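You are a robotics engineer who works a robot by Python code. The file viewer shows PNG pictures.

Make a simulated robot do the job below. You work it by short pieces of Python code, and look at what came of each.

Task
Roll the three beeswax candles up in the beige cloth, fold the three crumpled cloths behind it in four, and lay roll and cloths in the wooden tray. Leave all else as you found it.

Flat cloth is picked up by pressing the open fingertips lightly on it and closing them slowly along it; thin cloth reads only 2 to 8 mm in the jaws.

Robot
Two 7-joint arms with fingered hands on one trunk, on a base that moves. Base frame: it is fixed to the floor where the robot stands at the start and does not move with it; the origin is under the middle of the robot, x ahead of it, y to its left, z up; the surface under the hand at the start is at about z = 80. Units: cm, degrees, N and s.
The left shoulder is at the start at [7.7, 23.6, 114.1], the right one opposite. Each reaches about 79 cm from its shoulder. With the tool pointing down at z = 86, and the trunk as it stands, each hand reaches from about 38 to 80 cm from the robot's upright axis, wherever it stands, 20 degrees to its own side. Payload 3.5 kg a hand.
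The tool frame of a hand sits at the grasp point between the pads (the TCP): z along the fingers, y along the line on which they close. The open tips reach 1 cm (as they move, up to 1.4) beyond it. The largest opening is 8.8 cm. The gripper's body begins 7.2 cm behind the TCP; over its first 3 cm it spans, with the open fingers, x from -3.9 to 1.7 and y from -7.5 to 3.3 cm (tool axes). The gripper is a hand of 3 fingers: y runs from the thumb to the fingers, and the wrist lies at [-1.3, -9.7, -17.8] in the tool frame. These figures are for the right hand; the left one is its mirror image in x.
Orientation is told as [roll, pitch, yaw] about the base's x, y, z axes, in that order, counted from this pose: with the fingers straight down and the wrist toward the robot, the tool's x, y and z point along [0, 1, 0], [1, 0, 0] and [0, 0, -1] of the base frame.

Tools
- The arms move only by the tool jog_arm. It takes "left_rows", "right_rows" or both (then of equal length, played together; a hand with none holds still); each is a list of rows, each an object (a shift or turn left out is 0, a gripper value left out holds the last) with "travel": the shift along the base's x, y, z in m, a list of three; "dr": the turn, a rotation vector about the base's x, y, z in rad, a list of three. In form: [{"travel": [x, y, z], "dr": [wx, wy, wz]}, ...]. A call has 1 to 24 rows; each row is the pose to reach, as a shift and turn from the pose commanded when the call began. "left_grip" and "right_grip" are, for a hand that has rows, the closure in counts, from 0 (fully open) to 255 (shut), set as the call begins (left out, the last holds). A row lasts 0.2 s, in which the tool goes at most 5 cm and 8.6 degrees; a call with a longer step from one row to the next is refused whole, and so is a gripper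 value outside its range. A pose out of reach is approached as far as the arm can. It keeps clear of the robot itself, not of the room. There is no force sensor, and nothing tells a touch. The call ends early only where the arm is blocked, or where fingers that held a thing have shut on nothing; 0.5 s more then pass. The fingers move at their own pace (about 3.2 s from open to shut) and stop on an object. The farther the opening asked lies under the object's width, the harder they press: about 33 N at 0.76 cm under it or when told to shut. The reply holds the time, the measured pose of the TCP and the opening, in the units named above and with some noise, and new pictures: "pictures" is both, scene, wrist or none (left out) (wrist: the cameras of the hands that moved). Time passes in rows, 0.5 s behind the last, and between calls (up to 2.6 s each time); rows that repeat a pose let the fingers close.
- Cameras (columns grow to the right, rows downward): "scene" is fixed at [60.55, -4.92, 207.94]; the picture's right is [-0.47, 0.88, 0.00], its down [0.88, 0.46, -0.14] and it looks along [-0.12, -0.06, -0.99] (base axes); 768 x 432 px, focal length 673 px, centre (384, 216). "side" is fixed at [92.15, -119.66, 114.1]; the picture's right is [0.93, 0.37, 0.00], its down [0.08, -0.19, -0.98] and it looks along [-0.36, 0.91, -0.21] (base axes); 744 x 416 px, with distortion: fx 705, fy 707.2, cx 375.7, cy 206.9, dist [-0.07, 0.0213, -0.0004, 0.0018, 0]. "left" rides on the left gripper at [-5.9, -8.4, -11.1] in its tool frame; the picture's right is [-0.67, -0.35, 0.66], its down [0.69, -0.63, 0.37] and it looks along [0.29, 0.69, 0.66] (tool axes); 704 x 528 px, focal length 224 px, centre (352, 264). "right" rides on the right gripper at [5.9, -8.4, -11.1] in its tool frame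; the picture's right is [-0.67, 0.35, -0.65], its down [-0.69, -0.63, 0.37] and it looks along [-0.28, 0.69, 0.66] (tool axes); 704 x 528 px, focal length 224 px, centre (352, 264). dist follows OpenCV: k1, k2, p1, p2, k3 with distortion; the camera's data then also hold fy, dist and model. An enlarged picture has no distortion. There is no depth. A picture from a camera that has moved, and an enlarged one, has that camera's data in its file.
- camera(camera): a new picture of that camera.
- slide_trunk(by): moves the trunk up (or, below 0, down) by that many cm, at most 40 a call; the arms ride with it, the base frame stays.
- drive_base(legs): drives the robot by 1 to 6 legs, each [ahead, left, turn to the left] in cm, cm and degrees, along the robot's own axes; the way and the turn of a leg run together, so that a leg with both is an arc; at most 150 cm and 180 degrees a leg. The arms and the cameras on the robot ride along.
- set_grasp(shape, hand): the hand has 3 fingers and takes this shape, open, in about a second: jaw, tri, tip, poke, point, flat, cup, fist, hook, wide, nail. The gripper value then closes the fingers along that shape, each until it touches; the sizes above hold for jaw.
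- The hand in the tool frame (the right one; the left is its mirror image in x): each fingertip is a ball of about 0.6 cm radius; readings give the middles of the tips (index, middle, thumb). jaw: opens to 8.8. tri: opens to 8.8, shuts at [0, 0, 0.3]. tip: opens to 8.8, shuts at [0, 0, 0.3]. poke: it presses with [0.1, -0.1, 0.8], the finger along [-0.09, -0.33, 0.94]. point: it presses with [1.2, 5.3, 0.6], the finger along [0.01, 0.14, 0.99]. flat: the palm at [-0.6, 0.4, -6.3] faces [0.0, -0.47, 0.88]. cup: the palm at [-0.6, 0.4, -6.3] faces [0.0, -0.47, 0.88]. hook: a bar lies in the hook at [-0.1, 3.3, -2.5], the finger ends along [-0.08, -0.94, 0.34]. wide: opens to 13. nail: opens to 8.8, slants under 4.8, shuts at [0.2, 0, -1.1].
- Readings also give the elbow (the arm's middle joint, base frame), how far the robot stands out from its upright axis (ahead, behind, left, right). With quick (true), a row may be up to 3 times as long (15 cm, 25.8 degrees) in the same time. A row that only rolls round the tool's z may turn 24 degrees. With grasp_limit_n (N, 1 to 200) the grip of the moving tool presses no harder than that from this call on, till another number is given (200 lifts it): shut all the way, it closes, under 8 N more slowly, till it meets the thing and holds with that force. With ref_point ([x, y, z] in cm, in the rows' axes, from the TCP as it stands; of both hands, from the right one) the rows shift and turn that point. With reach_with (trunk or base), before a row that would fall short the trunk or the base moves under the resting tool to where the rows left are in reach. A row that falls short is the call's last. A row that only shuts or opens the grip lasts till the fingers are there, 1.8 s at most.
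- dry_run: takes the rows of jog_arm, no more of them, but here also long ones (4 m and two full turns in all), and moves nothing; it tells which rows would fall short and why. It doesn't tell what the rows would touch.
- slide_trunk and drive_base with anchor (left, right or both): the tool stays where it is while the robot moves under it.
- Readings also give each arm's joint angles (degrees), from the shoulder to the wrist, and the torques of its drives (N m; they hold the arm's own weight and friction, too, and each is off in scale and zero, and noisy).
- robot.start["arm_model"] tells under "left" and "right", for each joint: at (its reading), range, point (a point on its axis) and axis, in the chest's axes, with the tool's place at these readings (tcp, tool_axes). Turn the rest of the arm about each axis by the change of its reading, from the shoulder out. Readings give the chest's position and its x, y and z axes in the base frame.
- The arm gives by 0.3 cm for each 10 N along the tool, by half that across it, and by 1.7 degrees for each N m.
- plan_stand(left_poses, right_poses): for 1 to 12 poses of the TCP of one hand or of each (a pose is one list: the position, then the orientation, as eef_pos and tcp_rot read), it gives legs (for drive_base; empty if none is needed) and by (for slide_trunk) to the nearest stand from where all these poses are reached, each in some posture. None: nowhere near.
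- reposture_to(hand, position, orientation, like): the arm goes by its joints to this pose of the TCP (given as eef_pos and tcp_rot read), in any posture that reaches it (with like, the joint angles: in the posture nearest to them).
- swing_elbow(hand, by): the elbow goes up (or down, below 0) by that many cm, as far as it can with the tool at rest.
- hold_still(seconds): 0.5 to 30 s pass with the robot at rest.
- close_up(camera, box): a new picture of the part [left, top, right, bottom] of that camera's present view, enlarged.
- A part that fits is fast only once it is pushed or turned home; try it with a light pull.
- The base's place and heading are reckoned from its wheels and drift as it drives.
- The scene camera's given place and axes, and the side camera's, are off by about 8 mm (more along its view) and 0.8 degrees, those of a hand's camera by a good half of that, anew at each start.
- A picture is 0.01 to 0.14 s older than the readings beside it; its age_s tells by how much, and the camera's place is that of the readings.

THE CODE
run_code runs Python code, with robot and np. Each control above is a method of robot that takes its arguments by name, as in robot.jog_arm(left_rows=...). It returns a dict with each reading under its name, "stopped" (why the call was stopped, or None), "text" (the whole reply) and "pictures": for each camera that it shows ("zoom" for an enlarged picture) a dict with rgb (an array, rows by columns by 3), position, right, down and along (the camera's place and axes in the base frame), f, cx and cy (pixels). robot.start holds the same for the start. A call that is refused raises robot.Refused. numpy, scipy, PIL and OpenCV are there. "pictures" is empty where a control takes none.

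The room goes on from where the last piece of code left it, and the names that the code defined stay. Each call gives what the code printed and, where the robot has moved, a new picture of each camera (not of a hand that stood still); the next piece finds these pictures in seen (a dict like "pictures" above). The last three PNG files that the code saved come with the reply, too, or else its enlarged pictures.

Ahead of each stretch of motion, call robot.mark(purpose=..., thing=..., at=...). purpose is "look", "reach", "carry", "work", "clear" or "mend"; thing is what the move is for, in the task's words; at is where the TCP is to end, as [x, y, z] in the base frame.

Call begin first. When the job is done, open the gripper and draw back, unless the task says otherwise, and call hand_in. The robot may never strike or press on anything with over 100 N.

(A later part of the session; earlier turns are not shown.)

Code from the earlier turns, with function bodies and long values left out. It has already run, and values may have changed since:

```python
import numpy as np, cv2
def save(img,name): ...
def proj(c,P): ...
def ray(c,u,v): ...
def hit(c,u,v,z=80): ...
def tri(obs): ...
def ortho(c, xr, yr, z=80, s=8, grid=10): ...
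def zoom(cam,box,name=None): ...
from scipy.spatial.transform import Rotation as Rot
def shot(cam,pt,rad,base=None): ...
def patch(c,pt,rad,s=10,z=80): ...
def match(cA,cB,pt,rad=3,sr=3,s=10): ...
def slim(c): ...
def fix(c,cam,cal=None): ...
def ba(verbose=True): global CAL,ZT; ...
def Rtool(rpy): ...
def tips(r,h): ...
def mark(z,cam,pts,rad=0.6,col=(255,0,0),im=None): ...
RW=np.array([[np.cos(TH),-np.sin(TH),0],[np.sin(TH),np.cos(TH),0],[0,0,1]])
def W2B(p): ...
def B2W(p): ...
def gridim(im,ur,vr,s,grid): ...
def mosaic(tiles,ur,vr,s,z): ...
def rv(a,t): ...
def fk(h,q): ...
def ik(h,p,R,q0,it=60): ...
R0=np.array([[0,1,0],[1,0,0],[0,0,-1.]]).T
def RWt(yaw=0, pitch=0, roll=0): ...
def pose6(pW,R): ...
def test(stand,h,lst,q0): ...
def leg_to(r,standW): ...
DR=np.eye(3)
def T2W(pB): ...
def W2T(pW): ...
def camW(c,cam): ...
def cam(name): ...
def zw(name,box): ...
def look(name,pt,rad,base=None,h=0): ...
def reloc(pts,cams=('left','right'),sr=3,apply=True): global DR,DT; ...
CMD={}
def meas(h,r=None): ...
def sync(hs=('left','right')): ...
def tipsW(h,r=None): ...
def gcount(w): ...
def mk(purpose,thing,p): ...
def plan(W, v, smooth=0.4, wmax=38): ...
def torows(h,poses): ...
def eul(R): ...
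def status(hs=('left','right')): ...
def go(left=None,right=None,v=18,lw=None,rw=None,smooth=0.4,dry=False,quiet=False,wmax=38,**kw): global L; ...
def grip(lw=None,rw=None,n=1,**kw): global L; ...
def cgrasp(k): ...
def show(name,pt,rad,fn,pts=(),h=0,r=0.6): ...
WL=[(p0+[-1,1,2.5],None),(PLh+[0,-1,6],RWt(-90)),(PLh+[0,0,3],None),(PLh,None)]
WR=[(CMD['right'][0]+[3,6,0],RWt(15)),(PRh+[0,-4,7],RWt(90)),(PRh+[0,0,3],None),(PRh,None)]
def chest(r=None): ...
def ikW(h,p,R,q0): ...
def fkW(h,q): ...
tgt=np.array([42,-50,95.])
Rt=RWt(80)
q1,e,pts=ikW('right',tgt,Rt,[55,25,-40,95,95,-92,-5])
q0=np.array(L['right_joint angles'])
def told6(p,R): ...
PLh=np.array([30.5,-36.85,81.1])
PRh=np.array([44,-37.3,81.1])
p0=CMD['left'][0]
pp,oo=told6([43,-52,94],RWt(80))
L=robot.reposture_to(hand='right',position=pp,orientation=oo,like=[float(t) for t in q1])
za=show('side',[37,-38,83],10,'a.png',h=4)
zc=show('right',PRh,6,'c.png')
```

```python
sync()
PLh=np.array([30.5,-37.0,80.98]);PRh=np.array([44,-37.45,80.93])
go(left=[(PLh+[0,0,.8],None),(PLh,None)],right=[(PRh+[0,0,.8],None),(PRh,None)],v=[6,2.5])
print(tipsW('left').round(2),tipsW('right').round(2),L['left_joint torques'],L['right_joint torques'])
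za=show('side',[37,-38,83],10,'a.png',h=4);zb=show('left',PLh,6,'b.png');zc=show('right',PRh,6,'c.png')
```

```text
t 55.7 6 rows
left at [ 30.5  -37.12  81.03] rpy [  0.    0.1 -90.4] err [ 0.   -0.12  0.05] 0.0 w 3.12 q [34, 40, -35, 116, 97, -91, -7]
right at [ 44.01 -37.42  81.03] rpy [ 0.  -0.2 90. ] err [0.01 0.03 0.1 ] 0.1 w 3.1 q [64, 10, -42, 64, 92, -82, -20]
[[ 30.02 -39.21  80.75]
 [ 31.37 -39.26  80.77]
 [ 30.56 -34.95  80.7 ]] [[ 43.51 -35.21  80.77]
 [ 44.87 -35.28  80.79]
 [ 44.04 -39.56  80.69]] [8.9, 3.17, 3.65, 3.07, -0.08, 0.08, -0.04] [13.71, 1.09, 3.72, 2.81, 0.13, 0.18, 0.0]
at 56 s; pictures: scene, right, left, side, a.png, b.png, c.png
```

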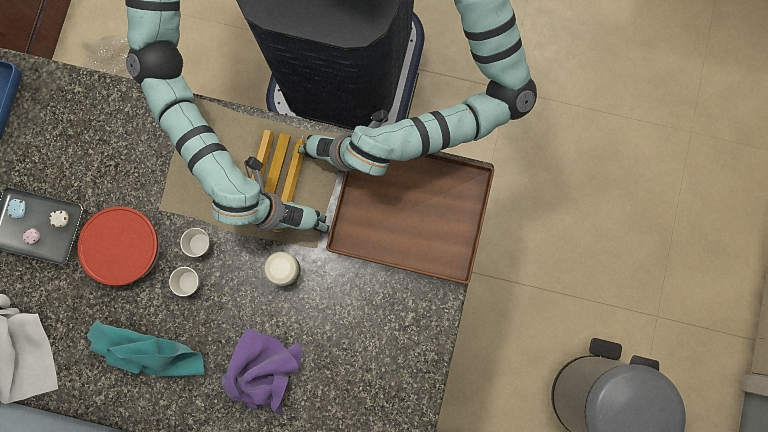

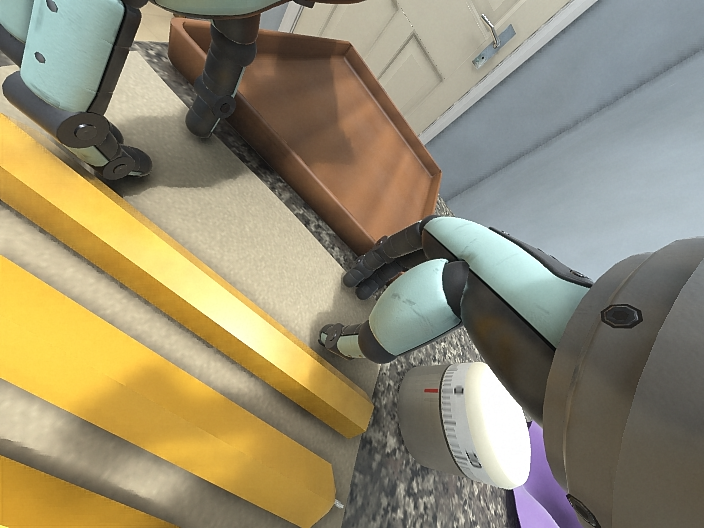

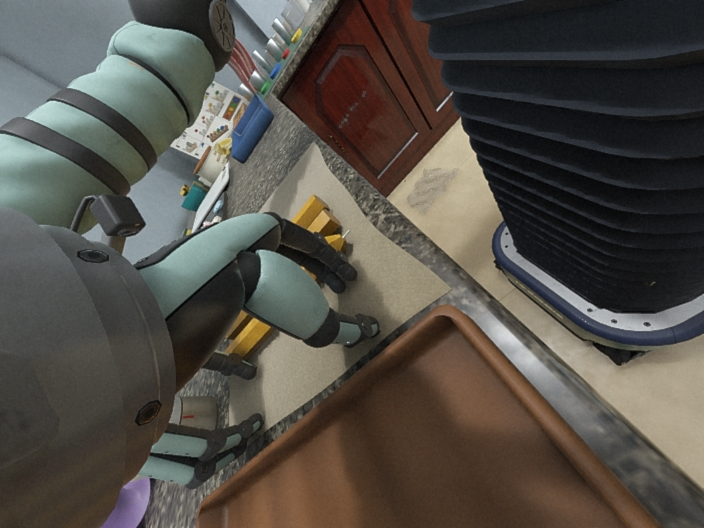

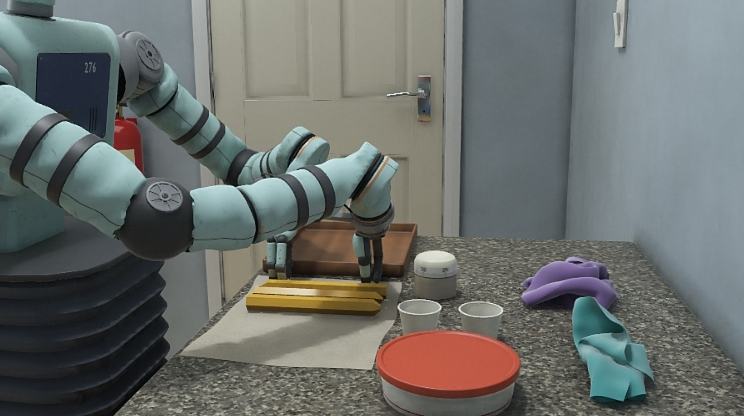

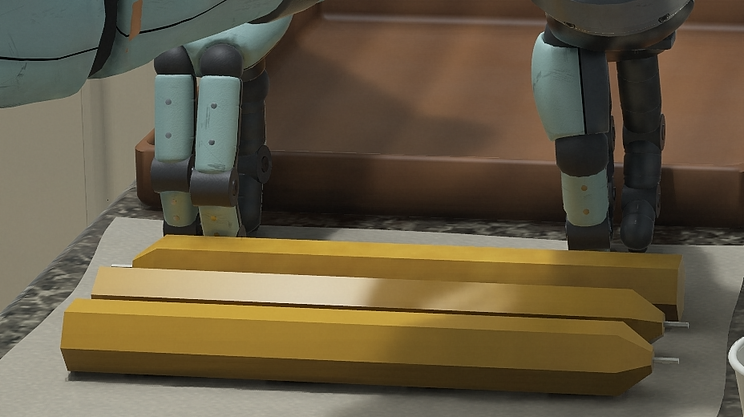

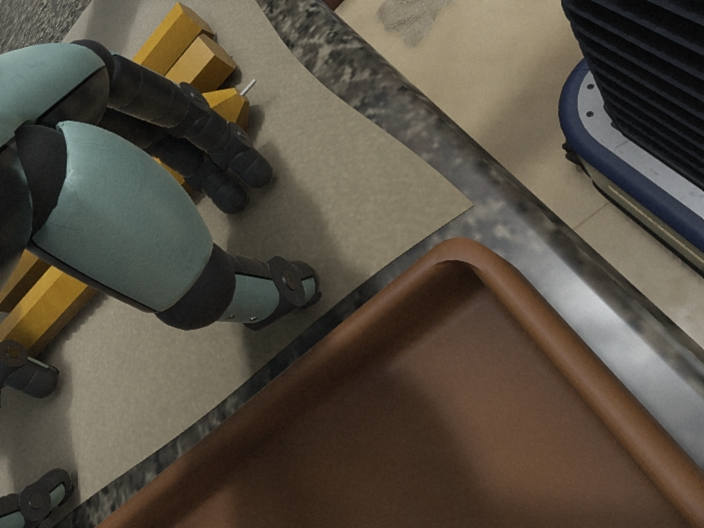

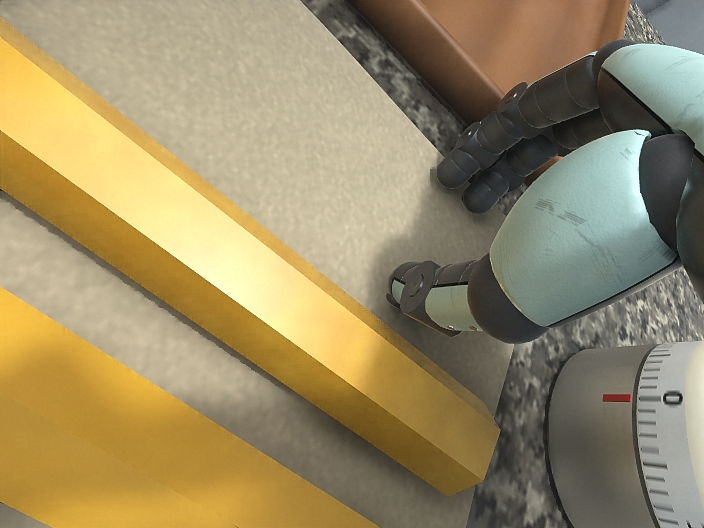

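```python
mk('work','beige cloth',PLh+[0,-1.4,0])
dz=np.array([0,0,-.17]);sh=np.array([0,-1.4,0])
go(left=[(PLh+dz,None)],right=[(PRh+dz,None)],v=[('t',.2)],smooth=0.2)
print(tipsW('left').round(2),tipsW('right').round(2))
go(left=[(PLh+dz+sh,None),(None,None)],right=[(PRh+dz+sh,None),(None,None)],v=[('t',1.3),('t',.5)],lw=0,rw=0,grasp_limit_n=12,smooth=0.2)
print(tipsW('left').round(2),tipsW('right').round(2),L['left_joint torques'],L['right_joint torques'])
za=show('side',[37,-38,83],10,'a.png',h=4);zb=show('left',PLh,6,'b.png');zc=show('right',PRh,6,'c.png')
```

```text
t 56.5 2 rows
left at [ 30.48 -37.14  80.99] rpy [  0.    0.1 -90.4] err [-0.02 -0.14  0.18] 0.0 w 3.3 q [34, 40, -35, 116, 97, -91, -7]
right at [ 43.99 -37.37  81.01] rpy [-0.1 -0.2 90. ] err [-0.01  0.08  0.25] 0.0 w 3.15 q [64, 10, -42, 64, 92, -82, -20]
[[ 30.   -39.22  80.71]
 [ 31.51 -39.28  80.67]
 [ 30.49 -34.89  80.81]] [[ 43.48 -35.24  80.7 ]
 [ 44.88 -35.35  80.72]
 [ 43.97 -39.57  80.8 ]]
t 58.8 10 rows
left at [ 30.47 -38.54  81.07] rpy [  0.1   0.2 -90.4] err [-0.03 -0.14  0.26] 0.1 w 0.0 q [36, 38, -36, 115, 95, -91, -6]
right at [ 43.86 -38.77  81.07] rpy [-0.1 -0.2 90. ] err [-0.14  0.08  0.31] 0.0 w 0.0 q [62, 12, -42, 67, 93, -83, -20]
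[[ 29.97 -38.51  80.75]
 [ 31.41 -38.59  80.78]
 [ 30.6  -37.65  80.7 ]] [[ 43.78 -38.47  80.67]
 [ 44.79 -38.68  80.74]
 [ 43.93 -39.55  80.8 ]] [7.54, 2.89, 2.43, 2.04, -0.07, -0.12, -0.09] [11.97, 3.07, 2.83, 1.7, -0.64, -0.09, -0.1]
at 59 s; pictures: scene, right, left, side, a.png, b.png, c.png
```

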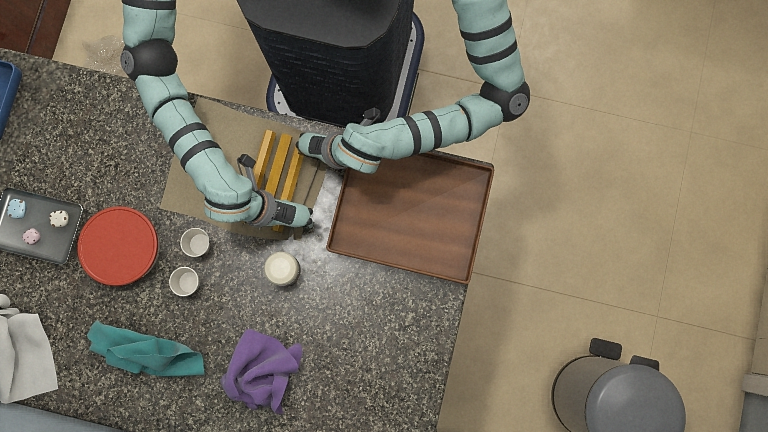

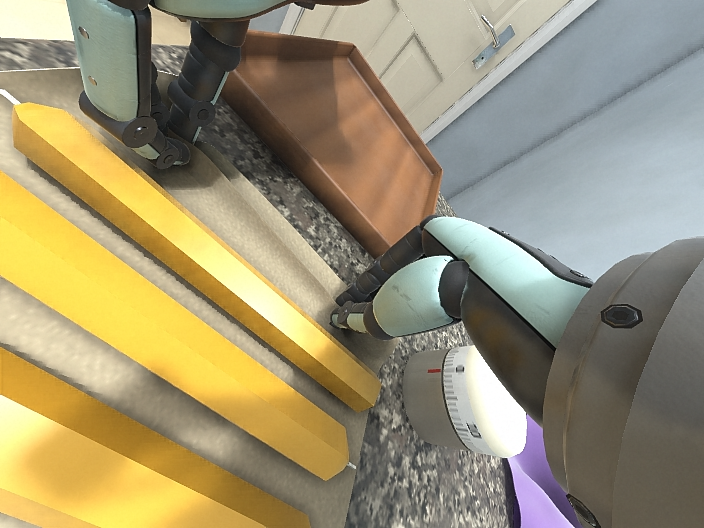

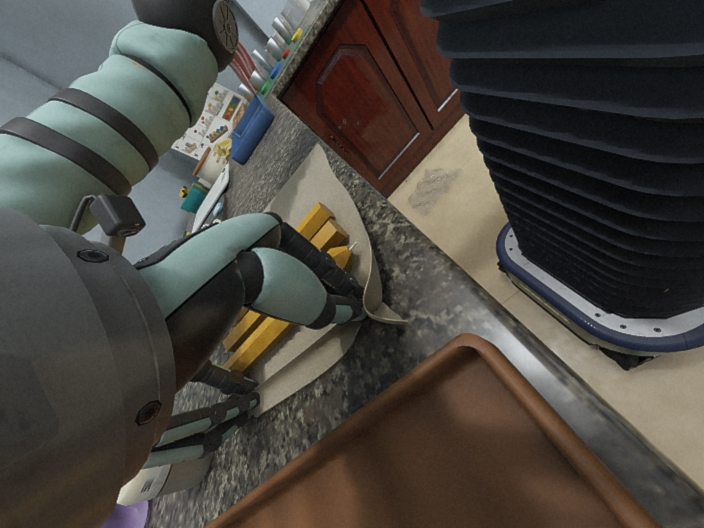

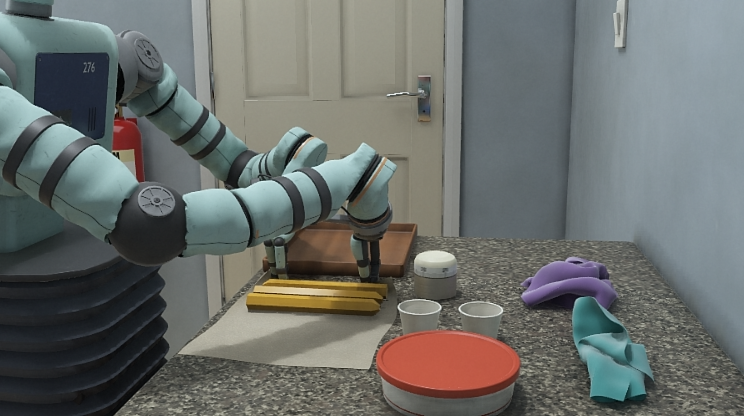

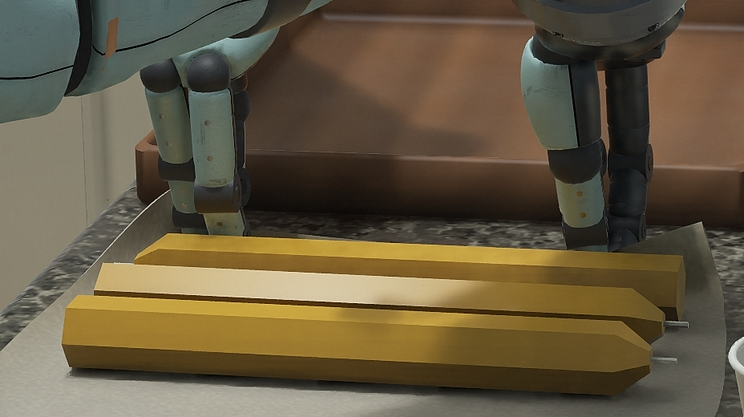

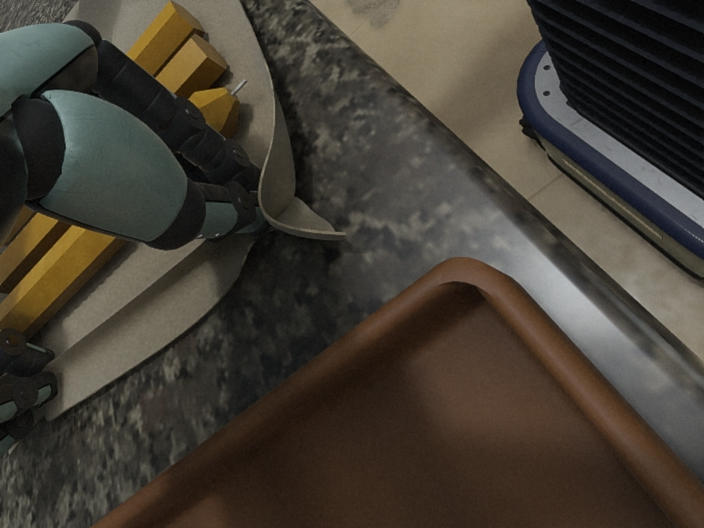

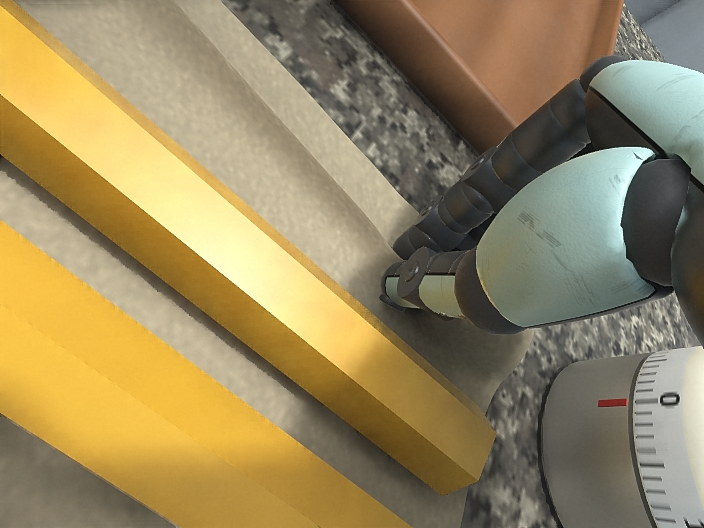

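```python
zb=show('left',[30.5,-38.2,81],3,'a.png');zc=show('right',[30.5,-38.2,81],3,'b.png',h=1);zd=show('left',[44,-38.8,81],3,'c.png',h=1)
print(L['left_fingertips'],L['right_fingertips'])
```

```text
[[-0.5, -0.02, 0.32], [0.94, 0.05, 0.29], [0.12, -0.89, 0.37]] [[0.08, 0.3, 0.4], [-0.93, 0.09, 0.33], [-0.07, -0.78, 0.27]]
at 59 s; pictures: a.png, b.png, c.png
```

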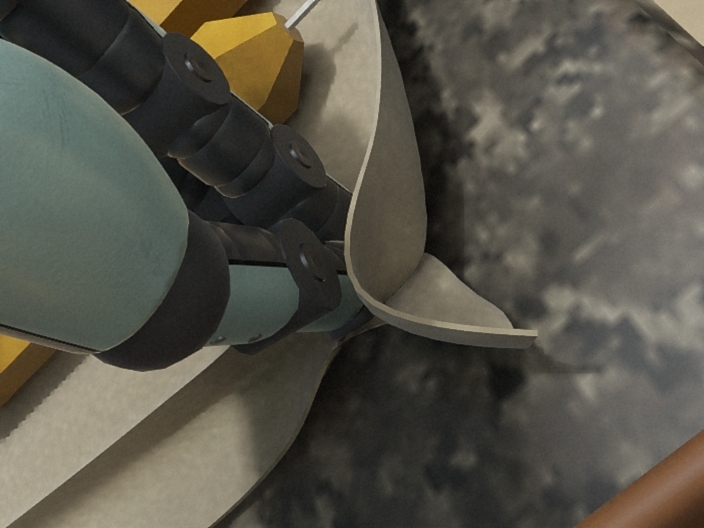

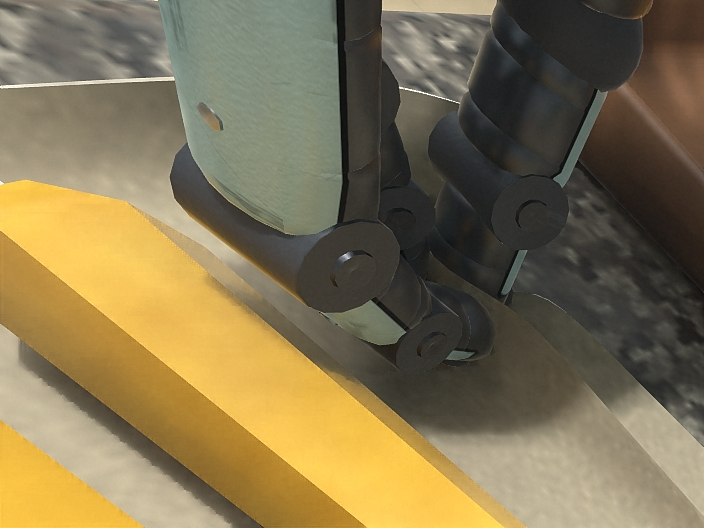

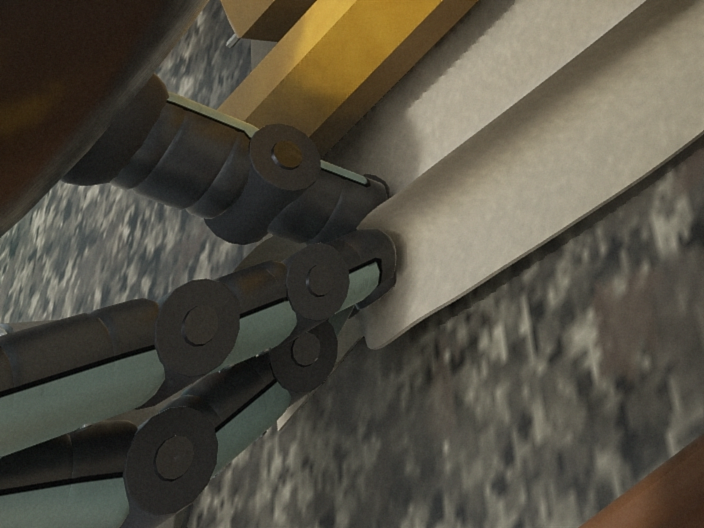

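```python
def two(vz,R=None):
    l=[(np.array([30.5,v,z]),None if R is None else R[0][i]) for i,(v,z) in enumerate(vz)]
    r=[(np.array([44,v-.45,z]),None if R is None else R[1][i]) for i,(v,z) in enumerate(vz)]
    return dict(left=l,right=r)
mk('work','beige cloth',[30.5,-42,85])
go(**two([(-38.7,82.3),(-39.8,83.8),(-41.5,84.8)]),v=4)
za=show('side',[37,-42,83],11,'a.png',h=4);zb=show('left',[36,-42,82],8,'b.png',h=3);zc=show('right',[36,-42,82],8,'c.png',h=3)
```

```text
t 61.5 9 rows
left at [ 30.55 -41.6   84.74] rpy [  0.    0.1 -90.4] err [ 0.05 -0.1  -0.06] 0.0 w 0.0 q [42, 36, -38, 117, 97, -94, 4]
right at [ 43.98 -41.91  84.91] rpy [ 0.  -0.2 90. ] err [-0.02  0.04  0.11] 0.1 w 0.0 q [63, 19, -41, 76, 99, -88, -14]
at 62 s; pictures: scene, right, left, side, a.png, b.png, c.png
```

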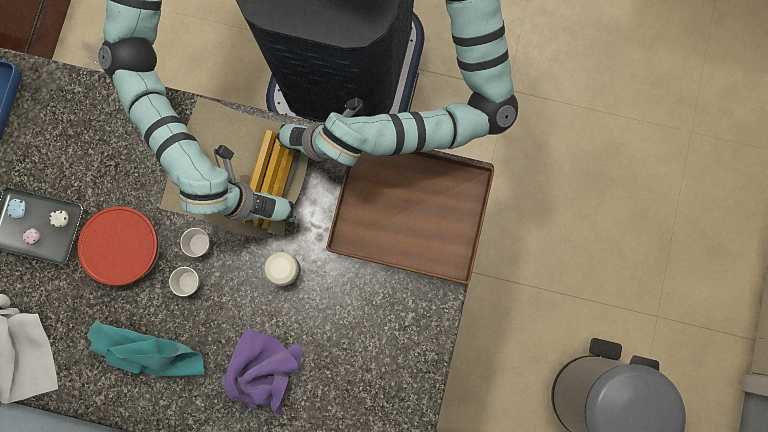

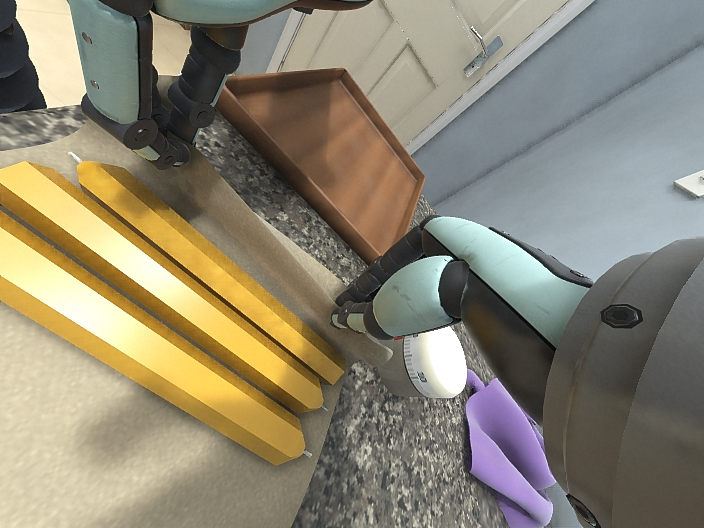

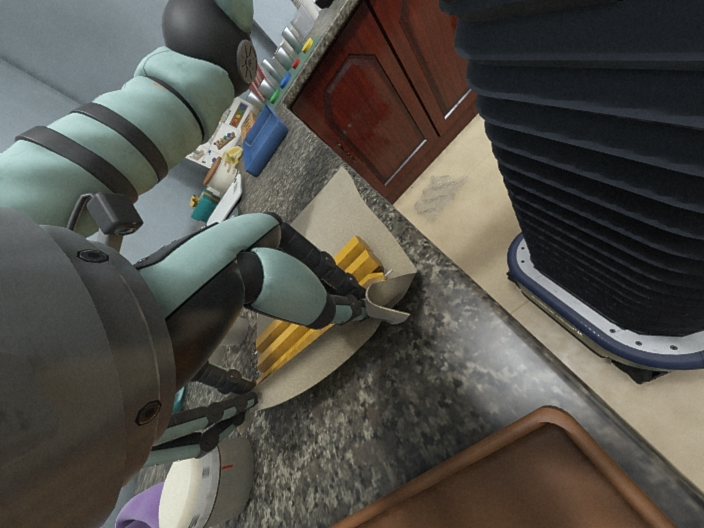

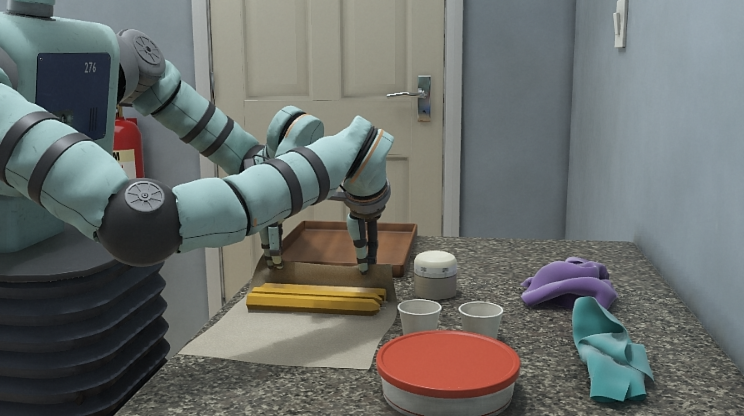

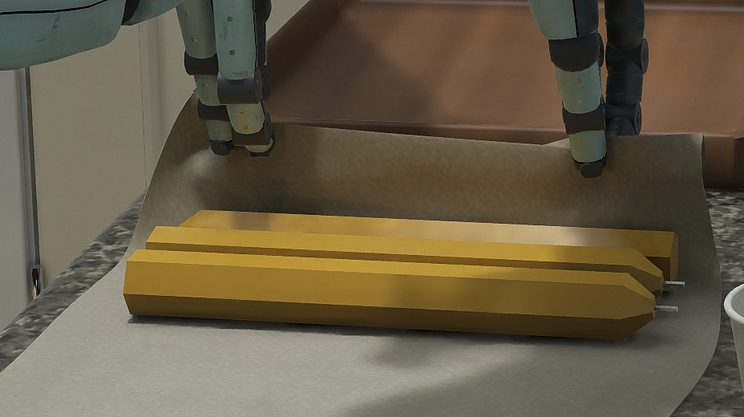

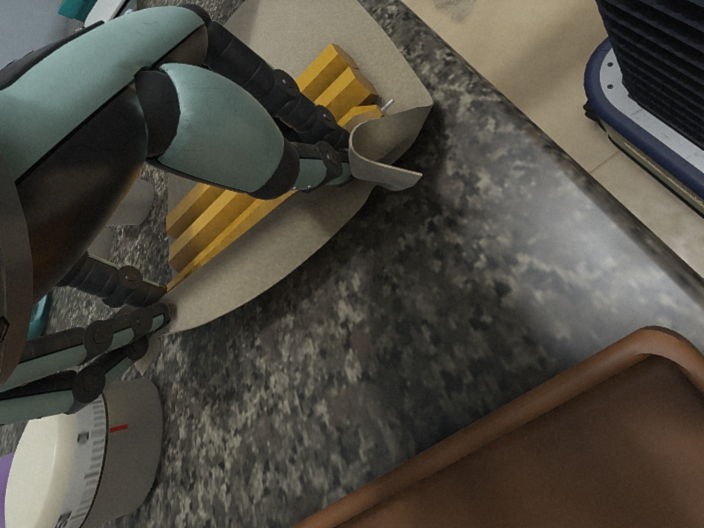

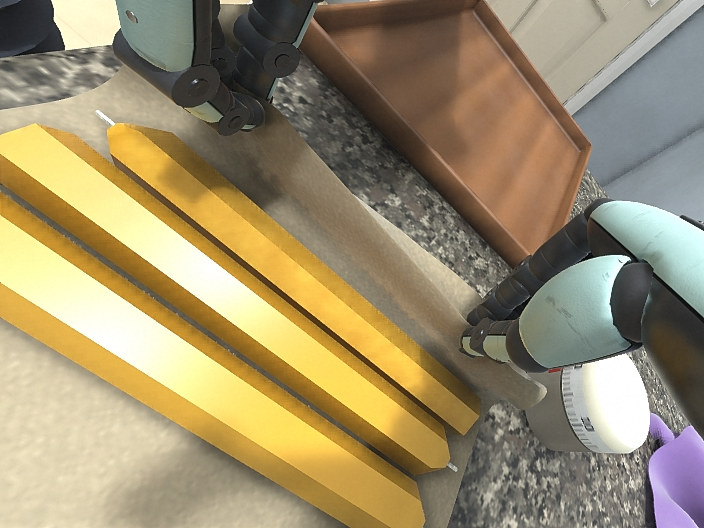

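```python
zs_=look('scene',[37,-46,81],12)
print('B',tri([(za,655,308),(zc,425,520)]),hit(za,655,308,81.28),'C',tri([(za,663,283),(zc,449,465)]))
Rl=[RWt(-90,a) for a in(12,26,38)];Rr=[RWt(90,-a) for a in(10,20,30)]
mk('work','beige cloth',[30.5,-49.5,84])
W=two([(-44,84.9),(-47,84.5),(-49.5,84.1)],(Rl,Rr))
r=go(**W,v=4,dry=True)
if 'every row' in r['text']:
    go(**W,v=4)
    za=show('side',[37,-46,83],11,'a.png',h=4);zb=show('left',[36,-46,82],8,'b.png',h=3);zc=show('right',[36,-46,82],8,'c.png',h=3)
```

```text
B (array([ 47.32130836, -49.06379721,  81.32263693]), [0.15, 0.15]) [ 47.21454745 -49.2101154   81.28      ] C (array([ 47.30640719, -46.90200227,  81.45241084]), [0.15, 0.15])
13 rows; every row is in reach
left fingertips at the last pose, as now bent (base frame): [[41.2, -41.0, 83.9], [42.6, -40.8, 83.8], [41.8, -40.2, 84.4]]
right fingertips at the last pose, as now bent (base frame): [[54.6, -37.8, 84.0], [55.7, -37.7, 83.9], [55.1, -38.6, 83.5]]
t 64.5 13 rows
left at [ 30.53 -49.77  84.04] rpy [  0.1  37.9 -89.9] err [ 0.03 -0.27 -0.06] 0.1 w 0.0 q [76, 14, -68, 91, 107, -118, 38]
right at [ 43.99 -50.06  84.18] rpy [  0.2 -29.6  89.7] err [-0.01 -0.11  0.08] 0.5 w 0.0 q [44, 25, -22, 77, 120, -84, -44]
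at 65 s; pictures: scene, right, left, side, a.png, b.png, c.png
```

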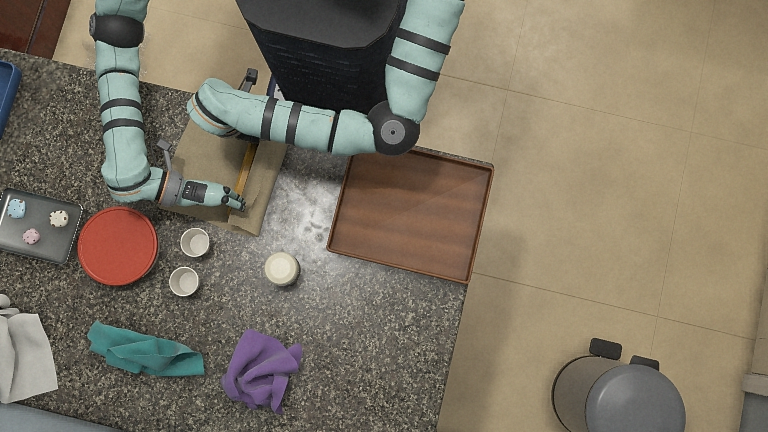

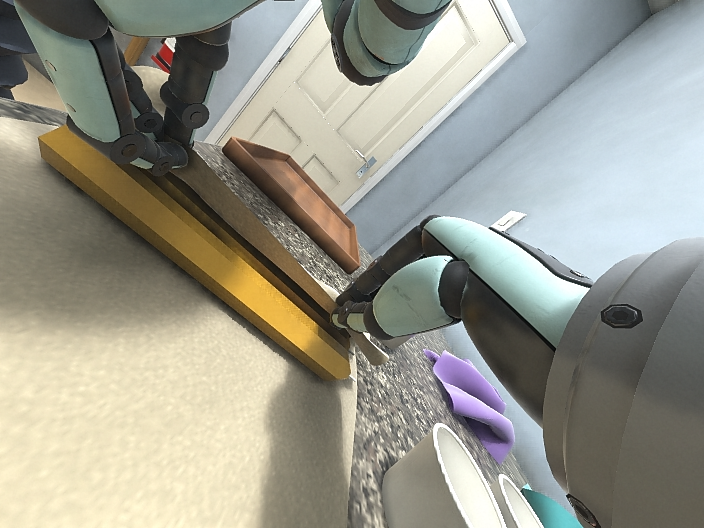

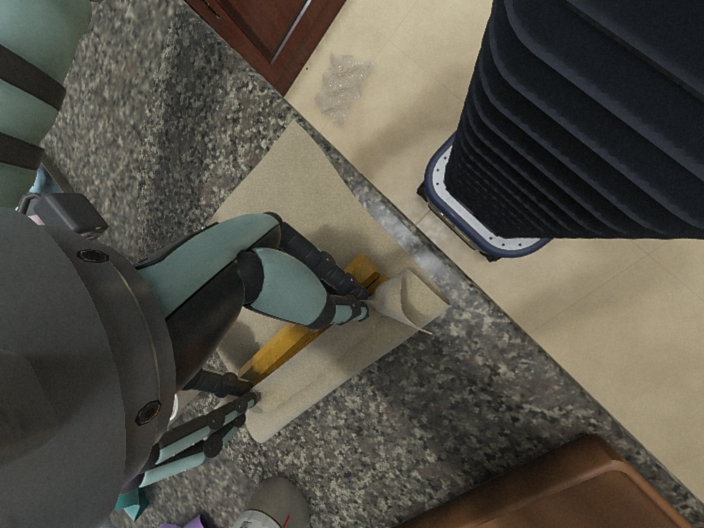

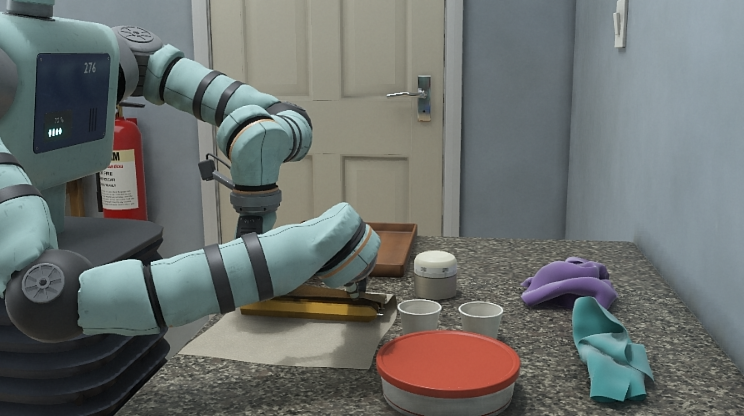

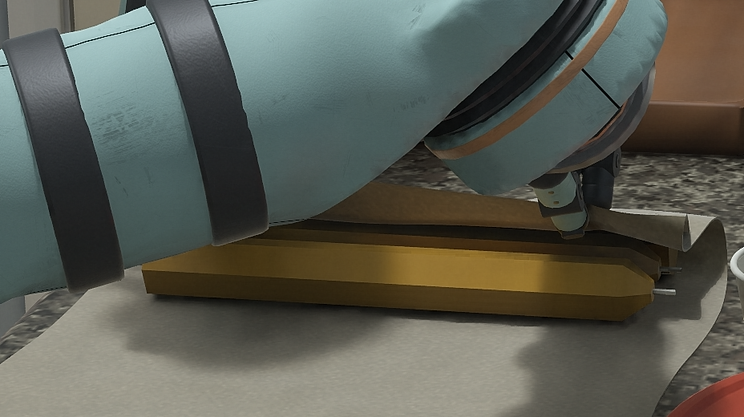

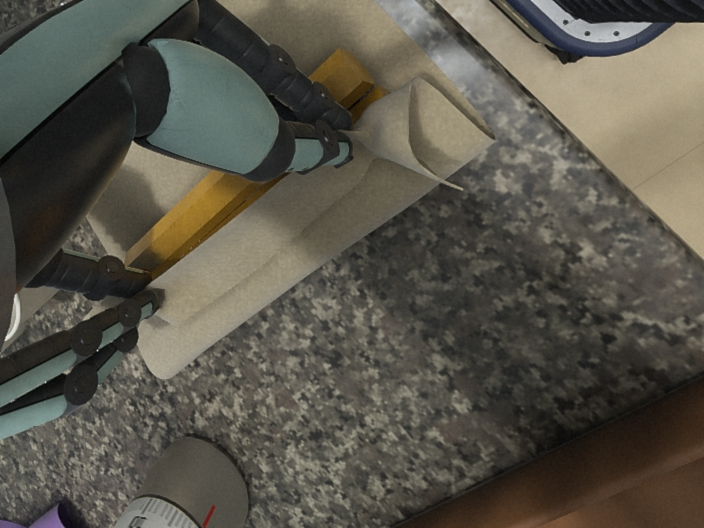

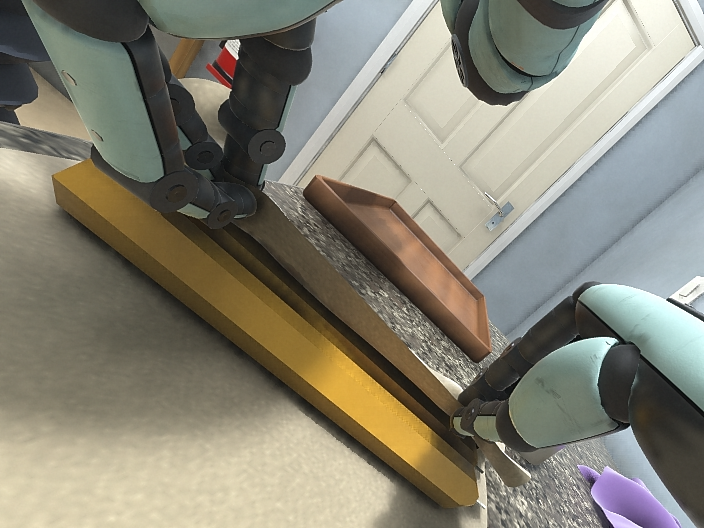

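```python
print('B',hit(za,652,292,81.28),hit(za,143,277,81.28),'C',hit(za,660,270,81.28), T2W(L['right_elbow']),T2W(L['left_elbow']))
zs_=show('scene',[37,-48,81],13,'b.png')
save(gridim(ortho(zs_,(24,52),(-68,-30),z=82,s=25,grid=0),(24,52),(-68,-30),25,2),'a.png')
zl=look('left',[37,-48,81],14)
save(gridim(ortho(zl,(24,52),(-68,-30),z=82,s=25,grid=0),(24,52),(-68,-30),25,2),'c.png')
```

```text
B [ 47.0808345  -51.70287271  81.28      ] [ 28.66966045 -52.45516872  81.28      ] C [ 47.06395913 -49.47461334  81.28      ] [ 18.58927774 -78.40051249  92.1       ] [ 27.79998637 -24.45597758 102.8       ]
at 69 s; pictures: b.png, a.png, c.png
```

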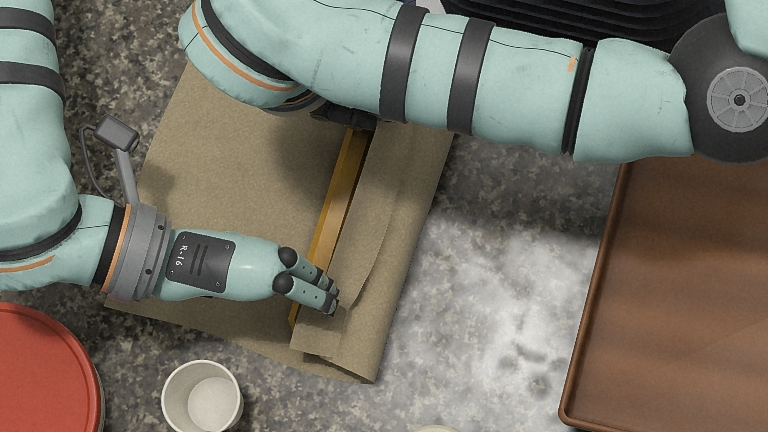

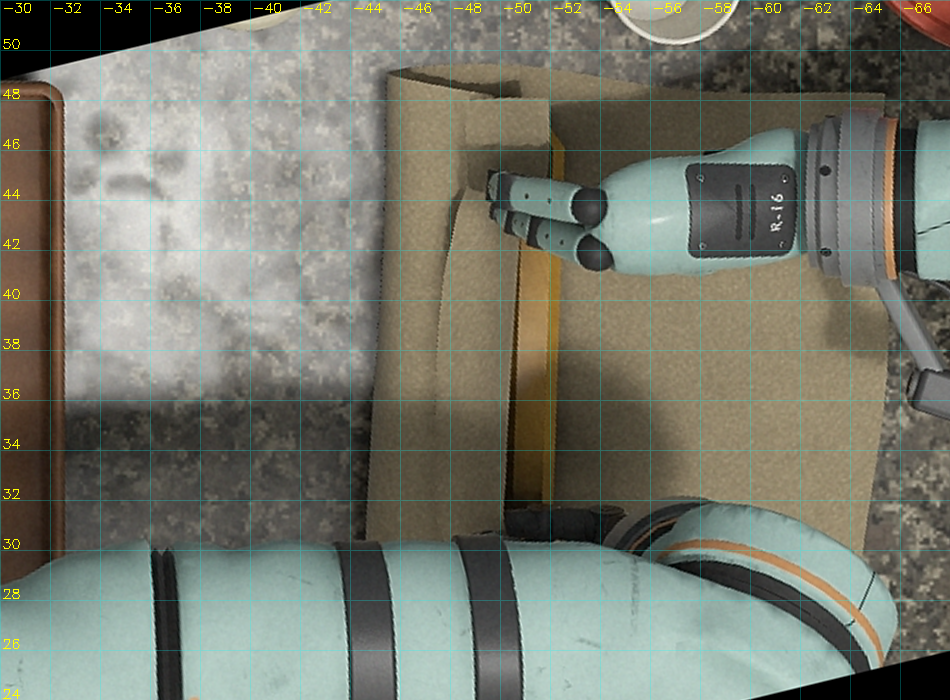

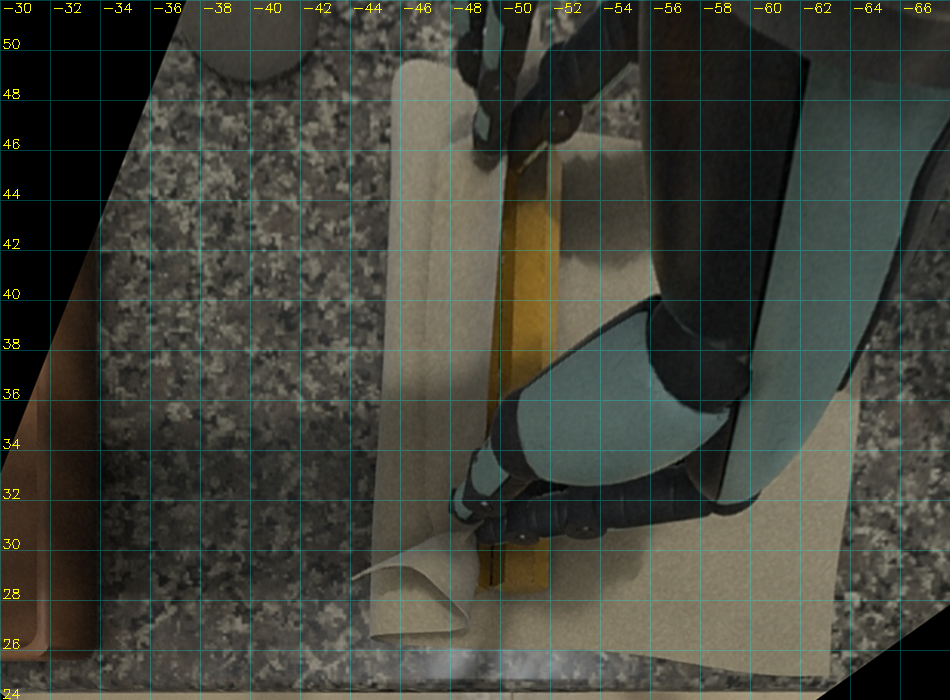

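```python
mk('clear','beige cloth',[30.5,-53,86.5])
go(**two([(-50.2,84.5),(-50.4,85.0)]),v=[('t',.4),('t',.5)],lw=3,rw=3,smooth=0.2)
za=show('side',[37,-46,83],11,'a.png',h=4);zb=show('left',[36,-48,82],9,'b.png',h=3);zs_=show('scene',[37,-48,81],13,'c.png')
```

```text
t 71.1 6 rows
left at [ 30.49 -50.56  84.99] rpy [  0.1  37.8 -89.9] err [-0.01 -0.16 -0.01] 0.2 w 2.88 q [78, 13, -67, 90, 108, -119, 39]
right at [ 43.95 -50.8   85.09] rpy [  0.3 -30.1  89.7] err [-0.05  0.05  0.09] 0.3 w 3.02 q [44, 26, -21, 78, 121, -85, -43]
at 71 s; pictures: scene, right, left, side, a.png, b.png, c.png
```

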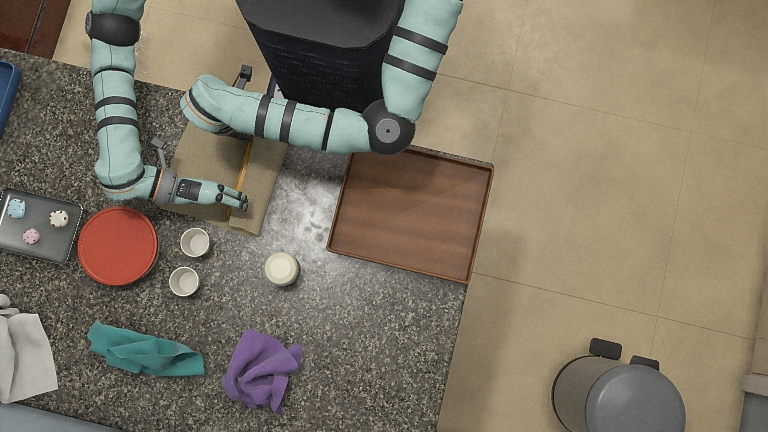

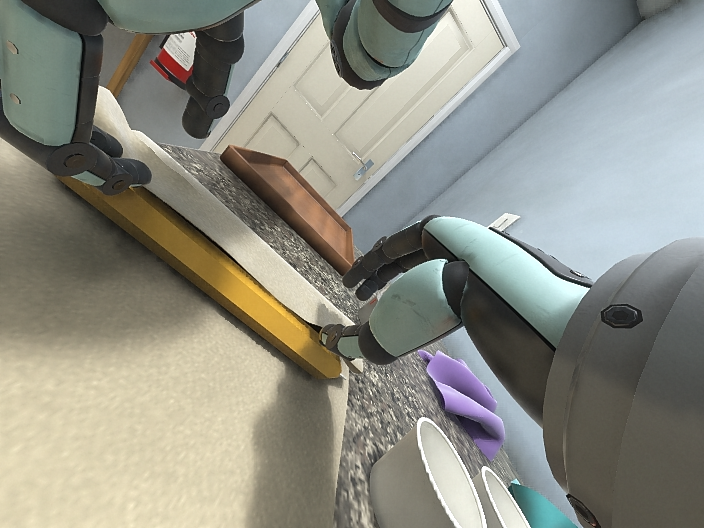

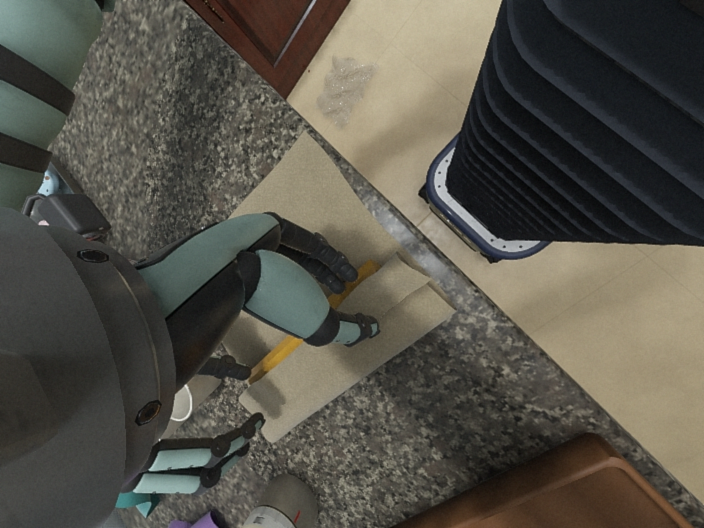

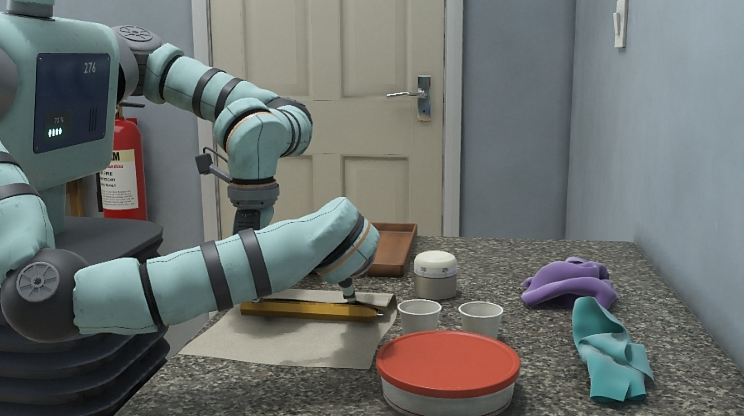

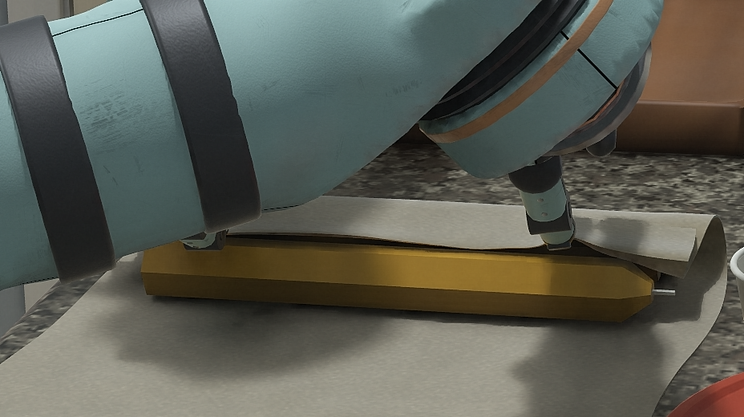

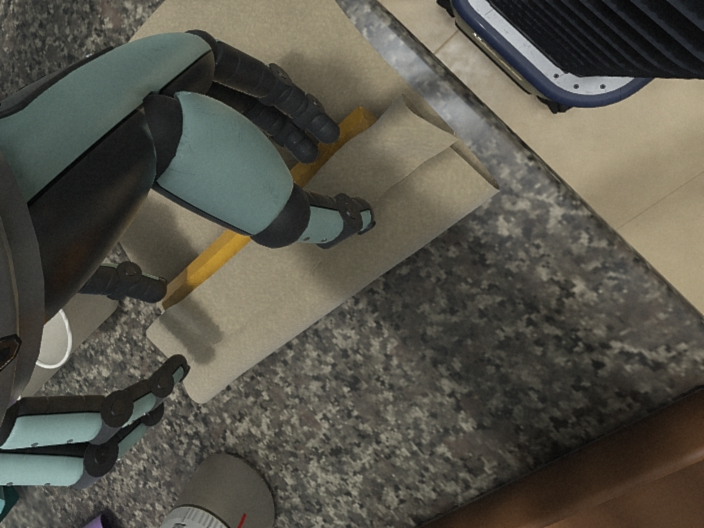

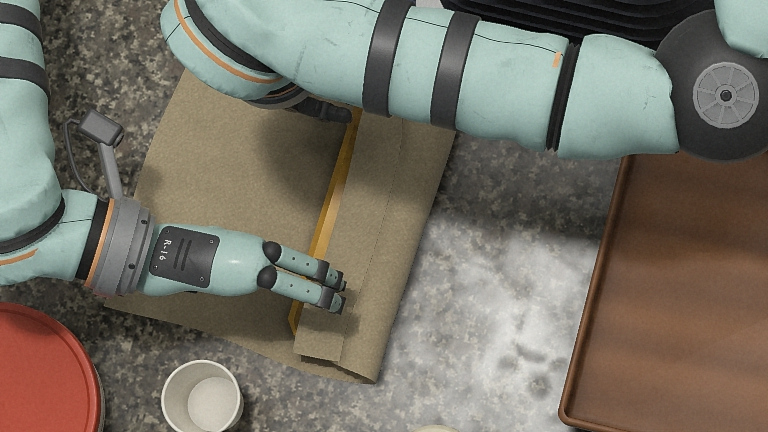

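```python
zb=show('left',[27.5,-48,82],3.5,'a.png',h=1);za=show('side',[47.5,-48,82],3,'b.png',h=1.5);zs_=show('scene',[44,-48,82],6,'c.png')
```

```text
at 71 s; pictures: a.png, b.png, c.png
```

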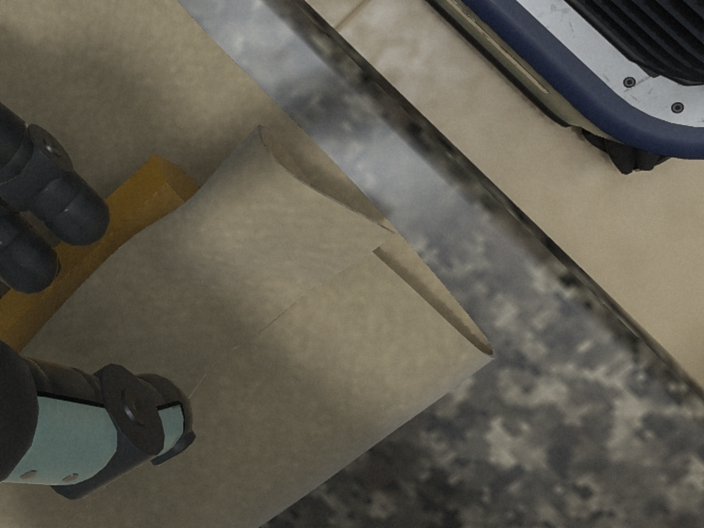

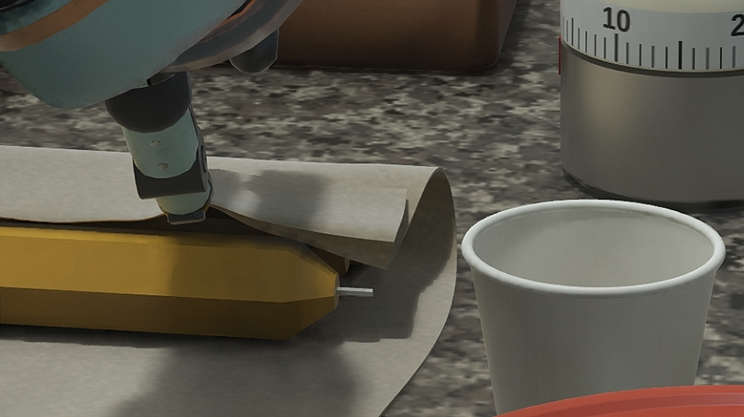

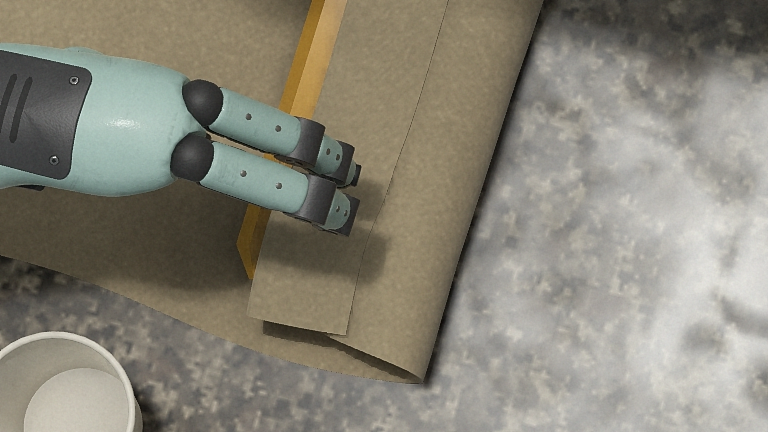

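```python
for nm,a,b in(('hem corner',(346,335),(408,188)),('crease',(248,315),(397,240)),('kink',(265,335),(388,268)),('back top',(418,376),(440,168))):
    print(nm,tri([(zs_,*a),(za,*b)]))
zr=show('right',[27.5,-48,82],4,'a.png',h=1.5);zr2=show('right',[46,-49,82],4,'b.png',h=1.5);zl2=show('left',[44,-48,82],5,'c.png',h=1.5)
print(tipsW('left').round(2),tipsW('right').round(2))
```

```text
hem corner (array([ 48.23533445, -48.10423783,  82.45385213]), [0.01, 0.01])
crease (array([ 48.37309294, -51.41360199,  82.42208355]), [0.03, 0.03])
kink (array([ 48.46900563, -50.9457702 ,  81.56852054]), [0.33, 0.33])
back top (array([ 48.81828483, -45.54895764,  82.05936663]), [0.14, 0.14])
[[ 29.95 -52.02  83.47]
 [ 31.39 -52.08  83.49]
 [ 30.53 -48.58  86.18]] [[ 43.38 -48.82  85.83]
 [ 44.85 -48.76  85.79]
 [ 43.93 -52.6   83.78]]
at 71 s; pictures: a.png, b.png, c.png
```

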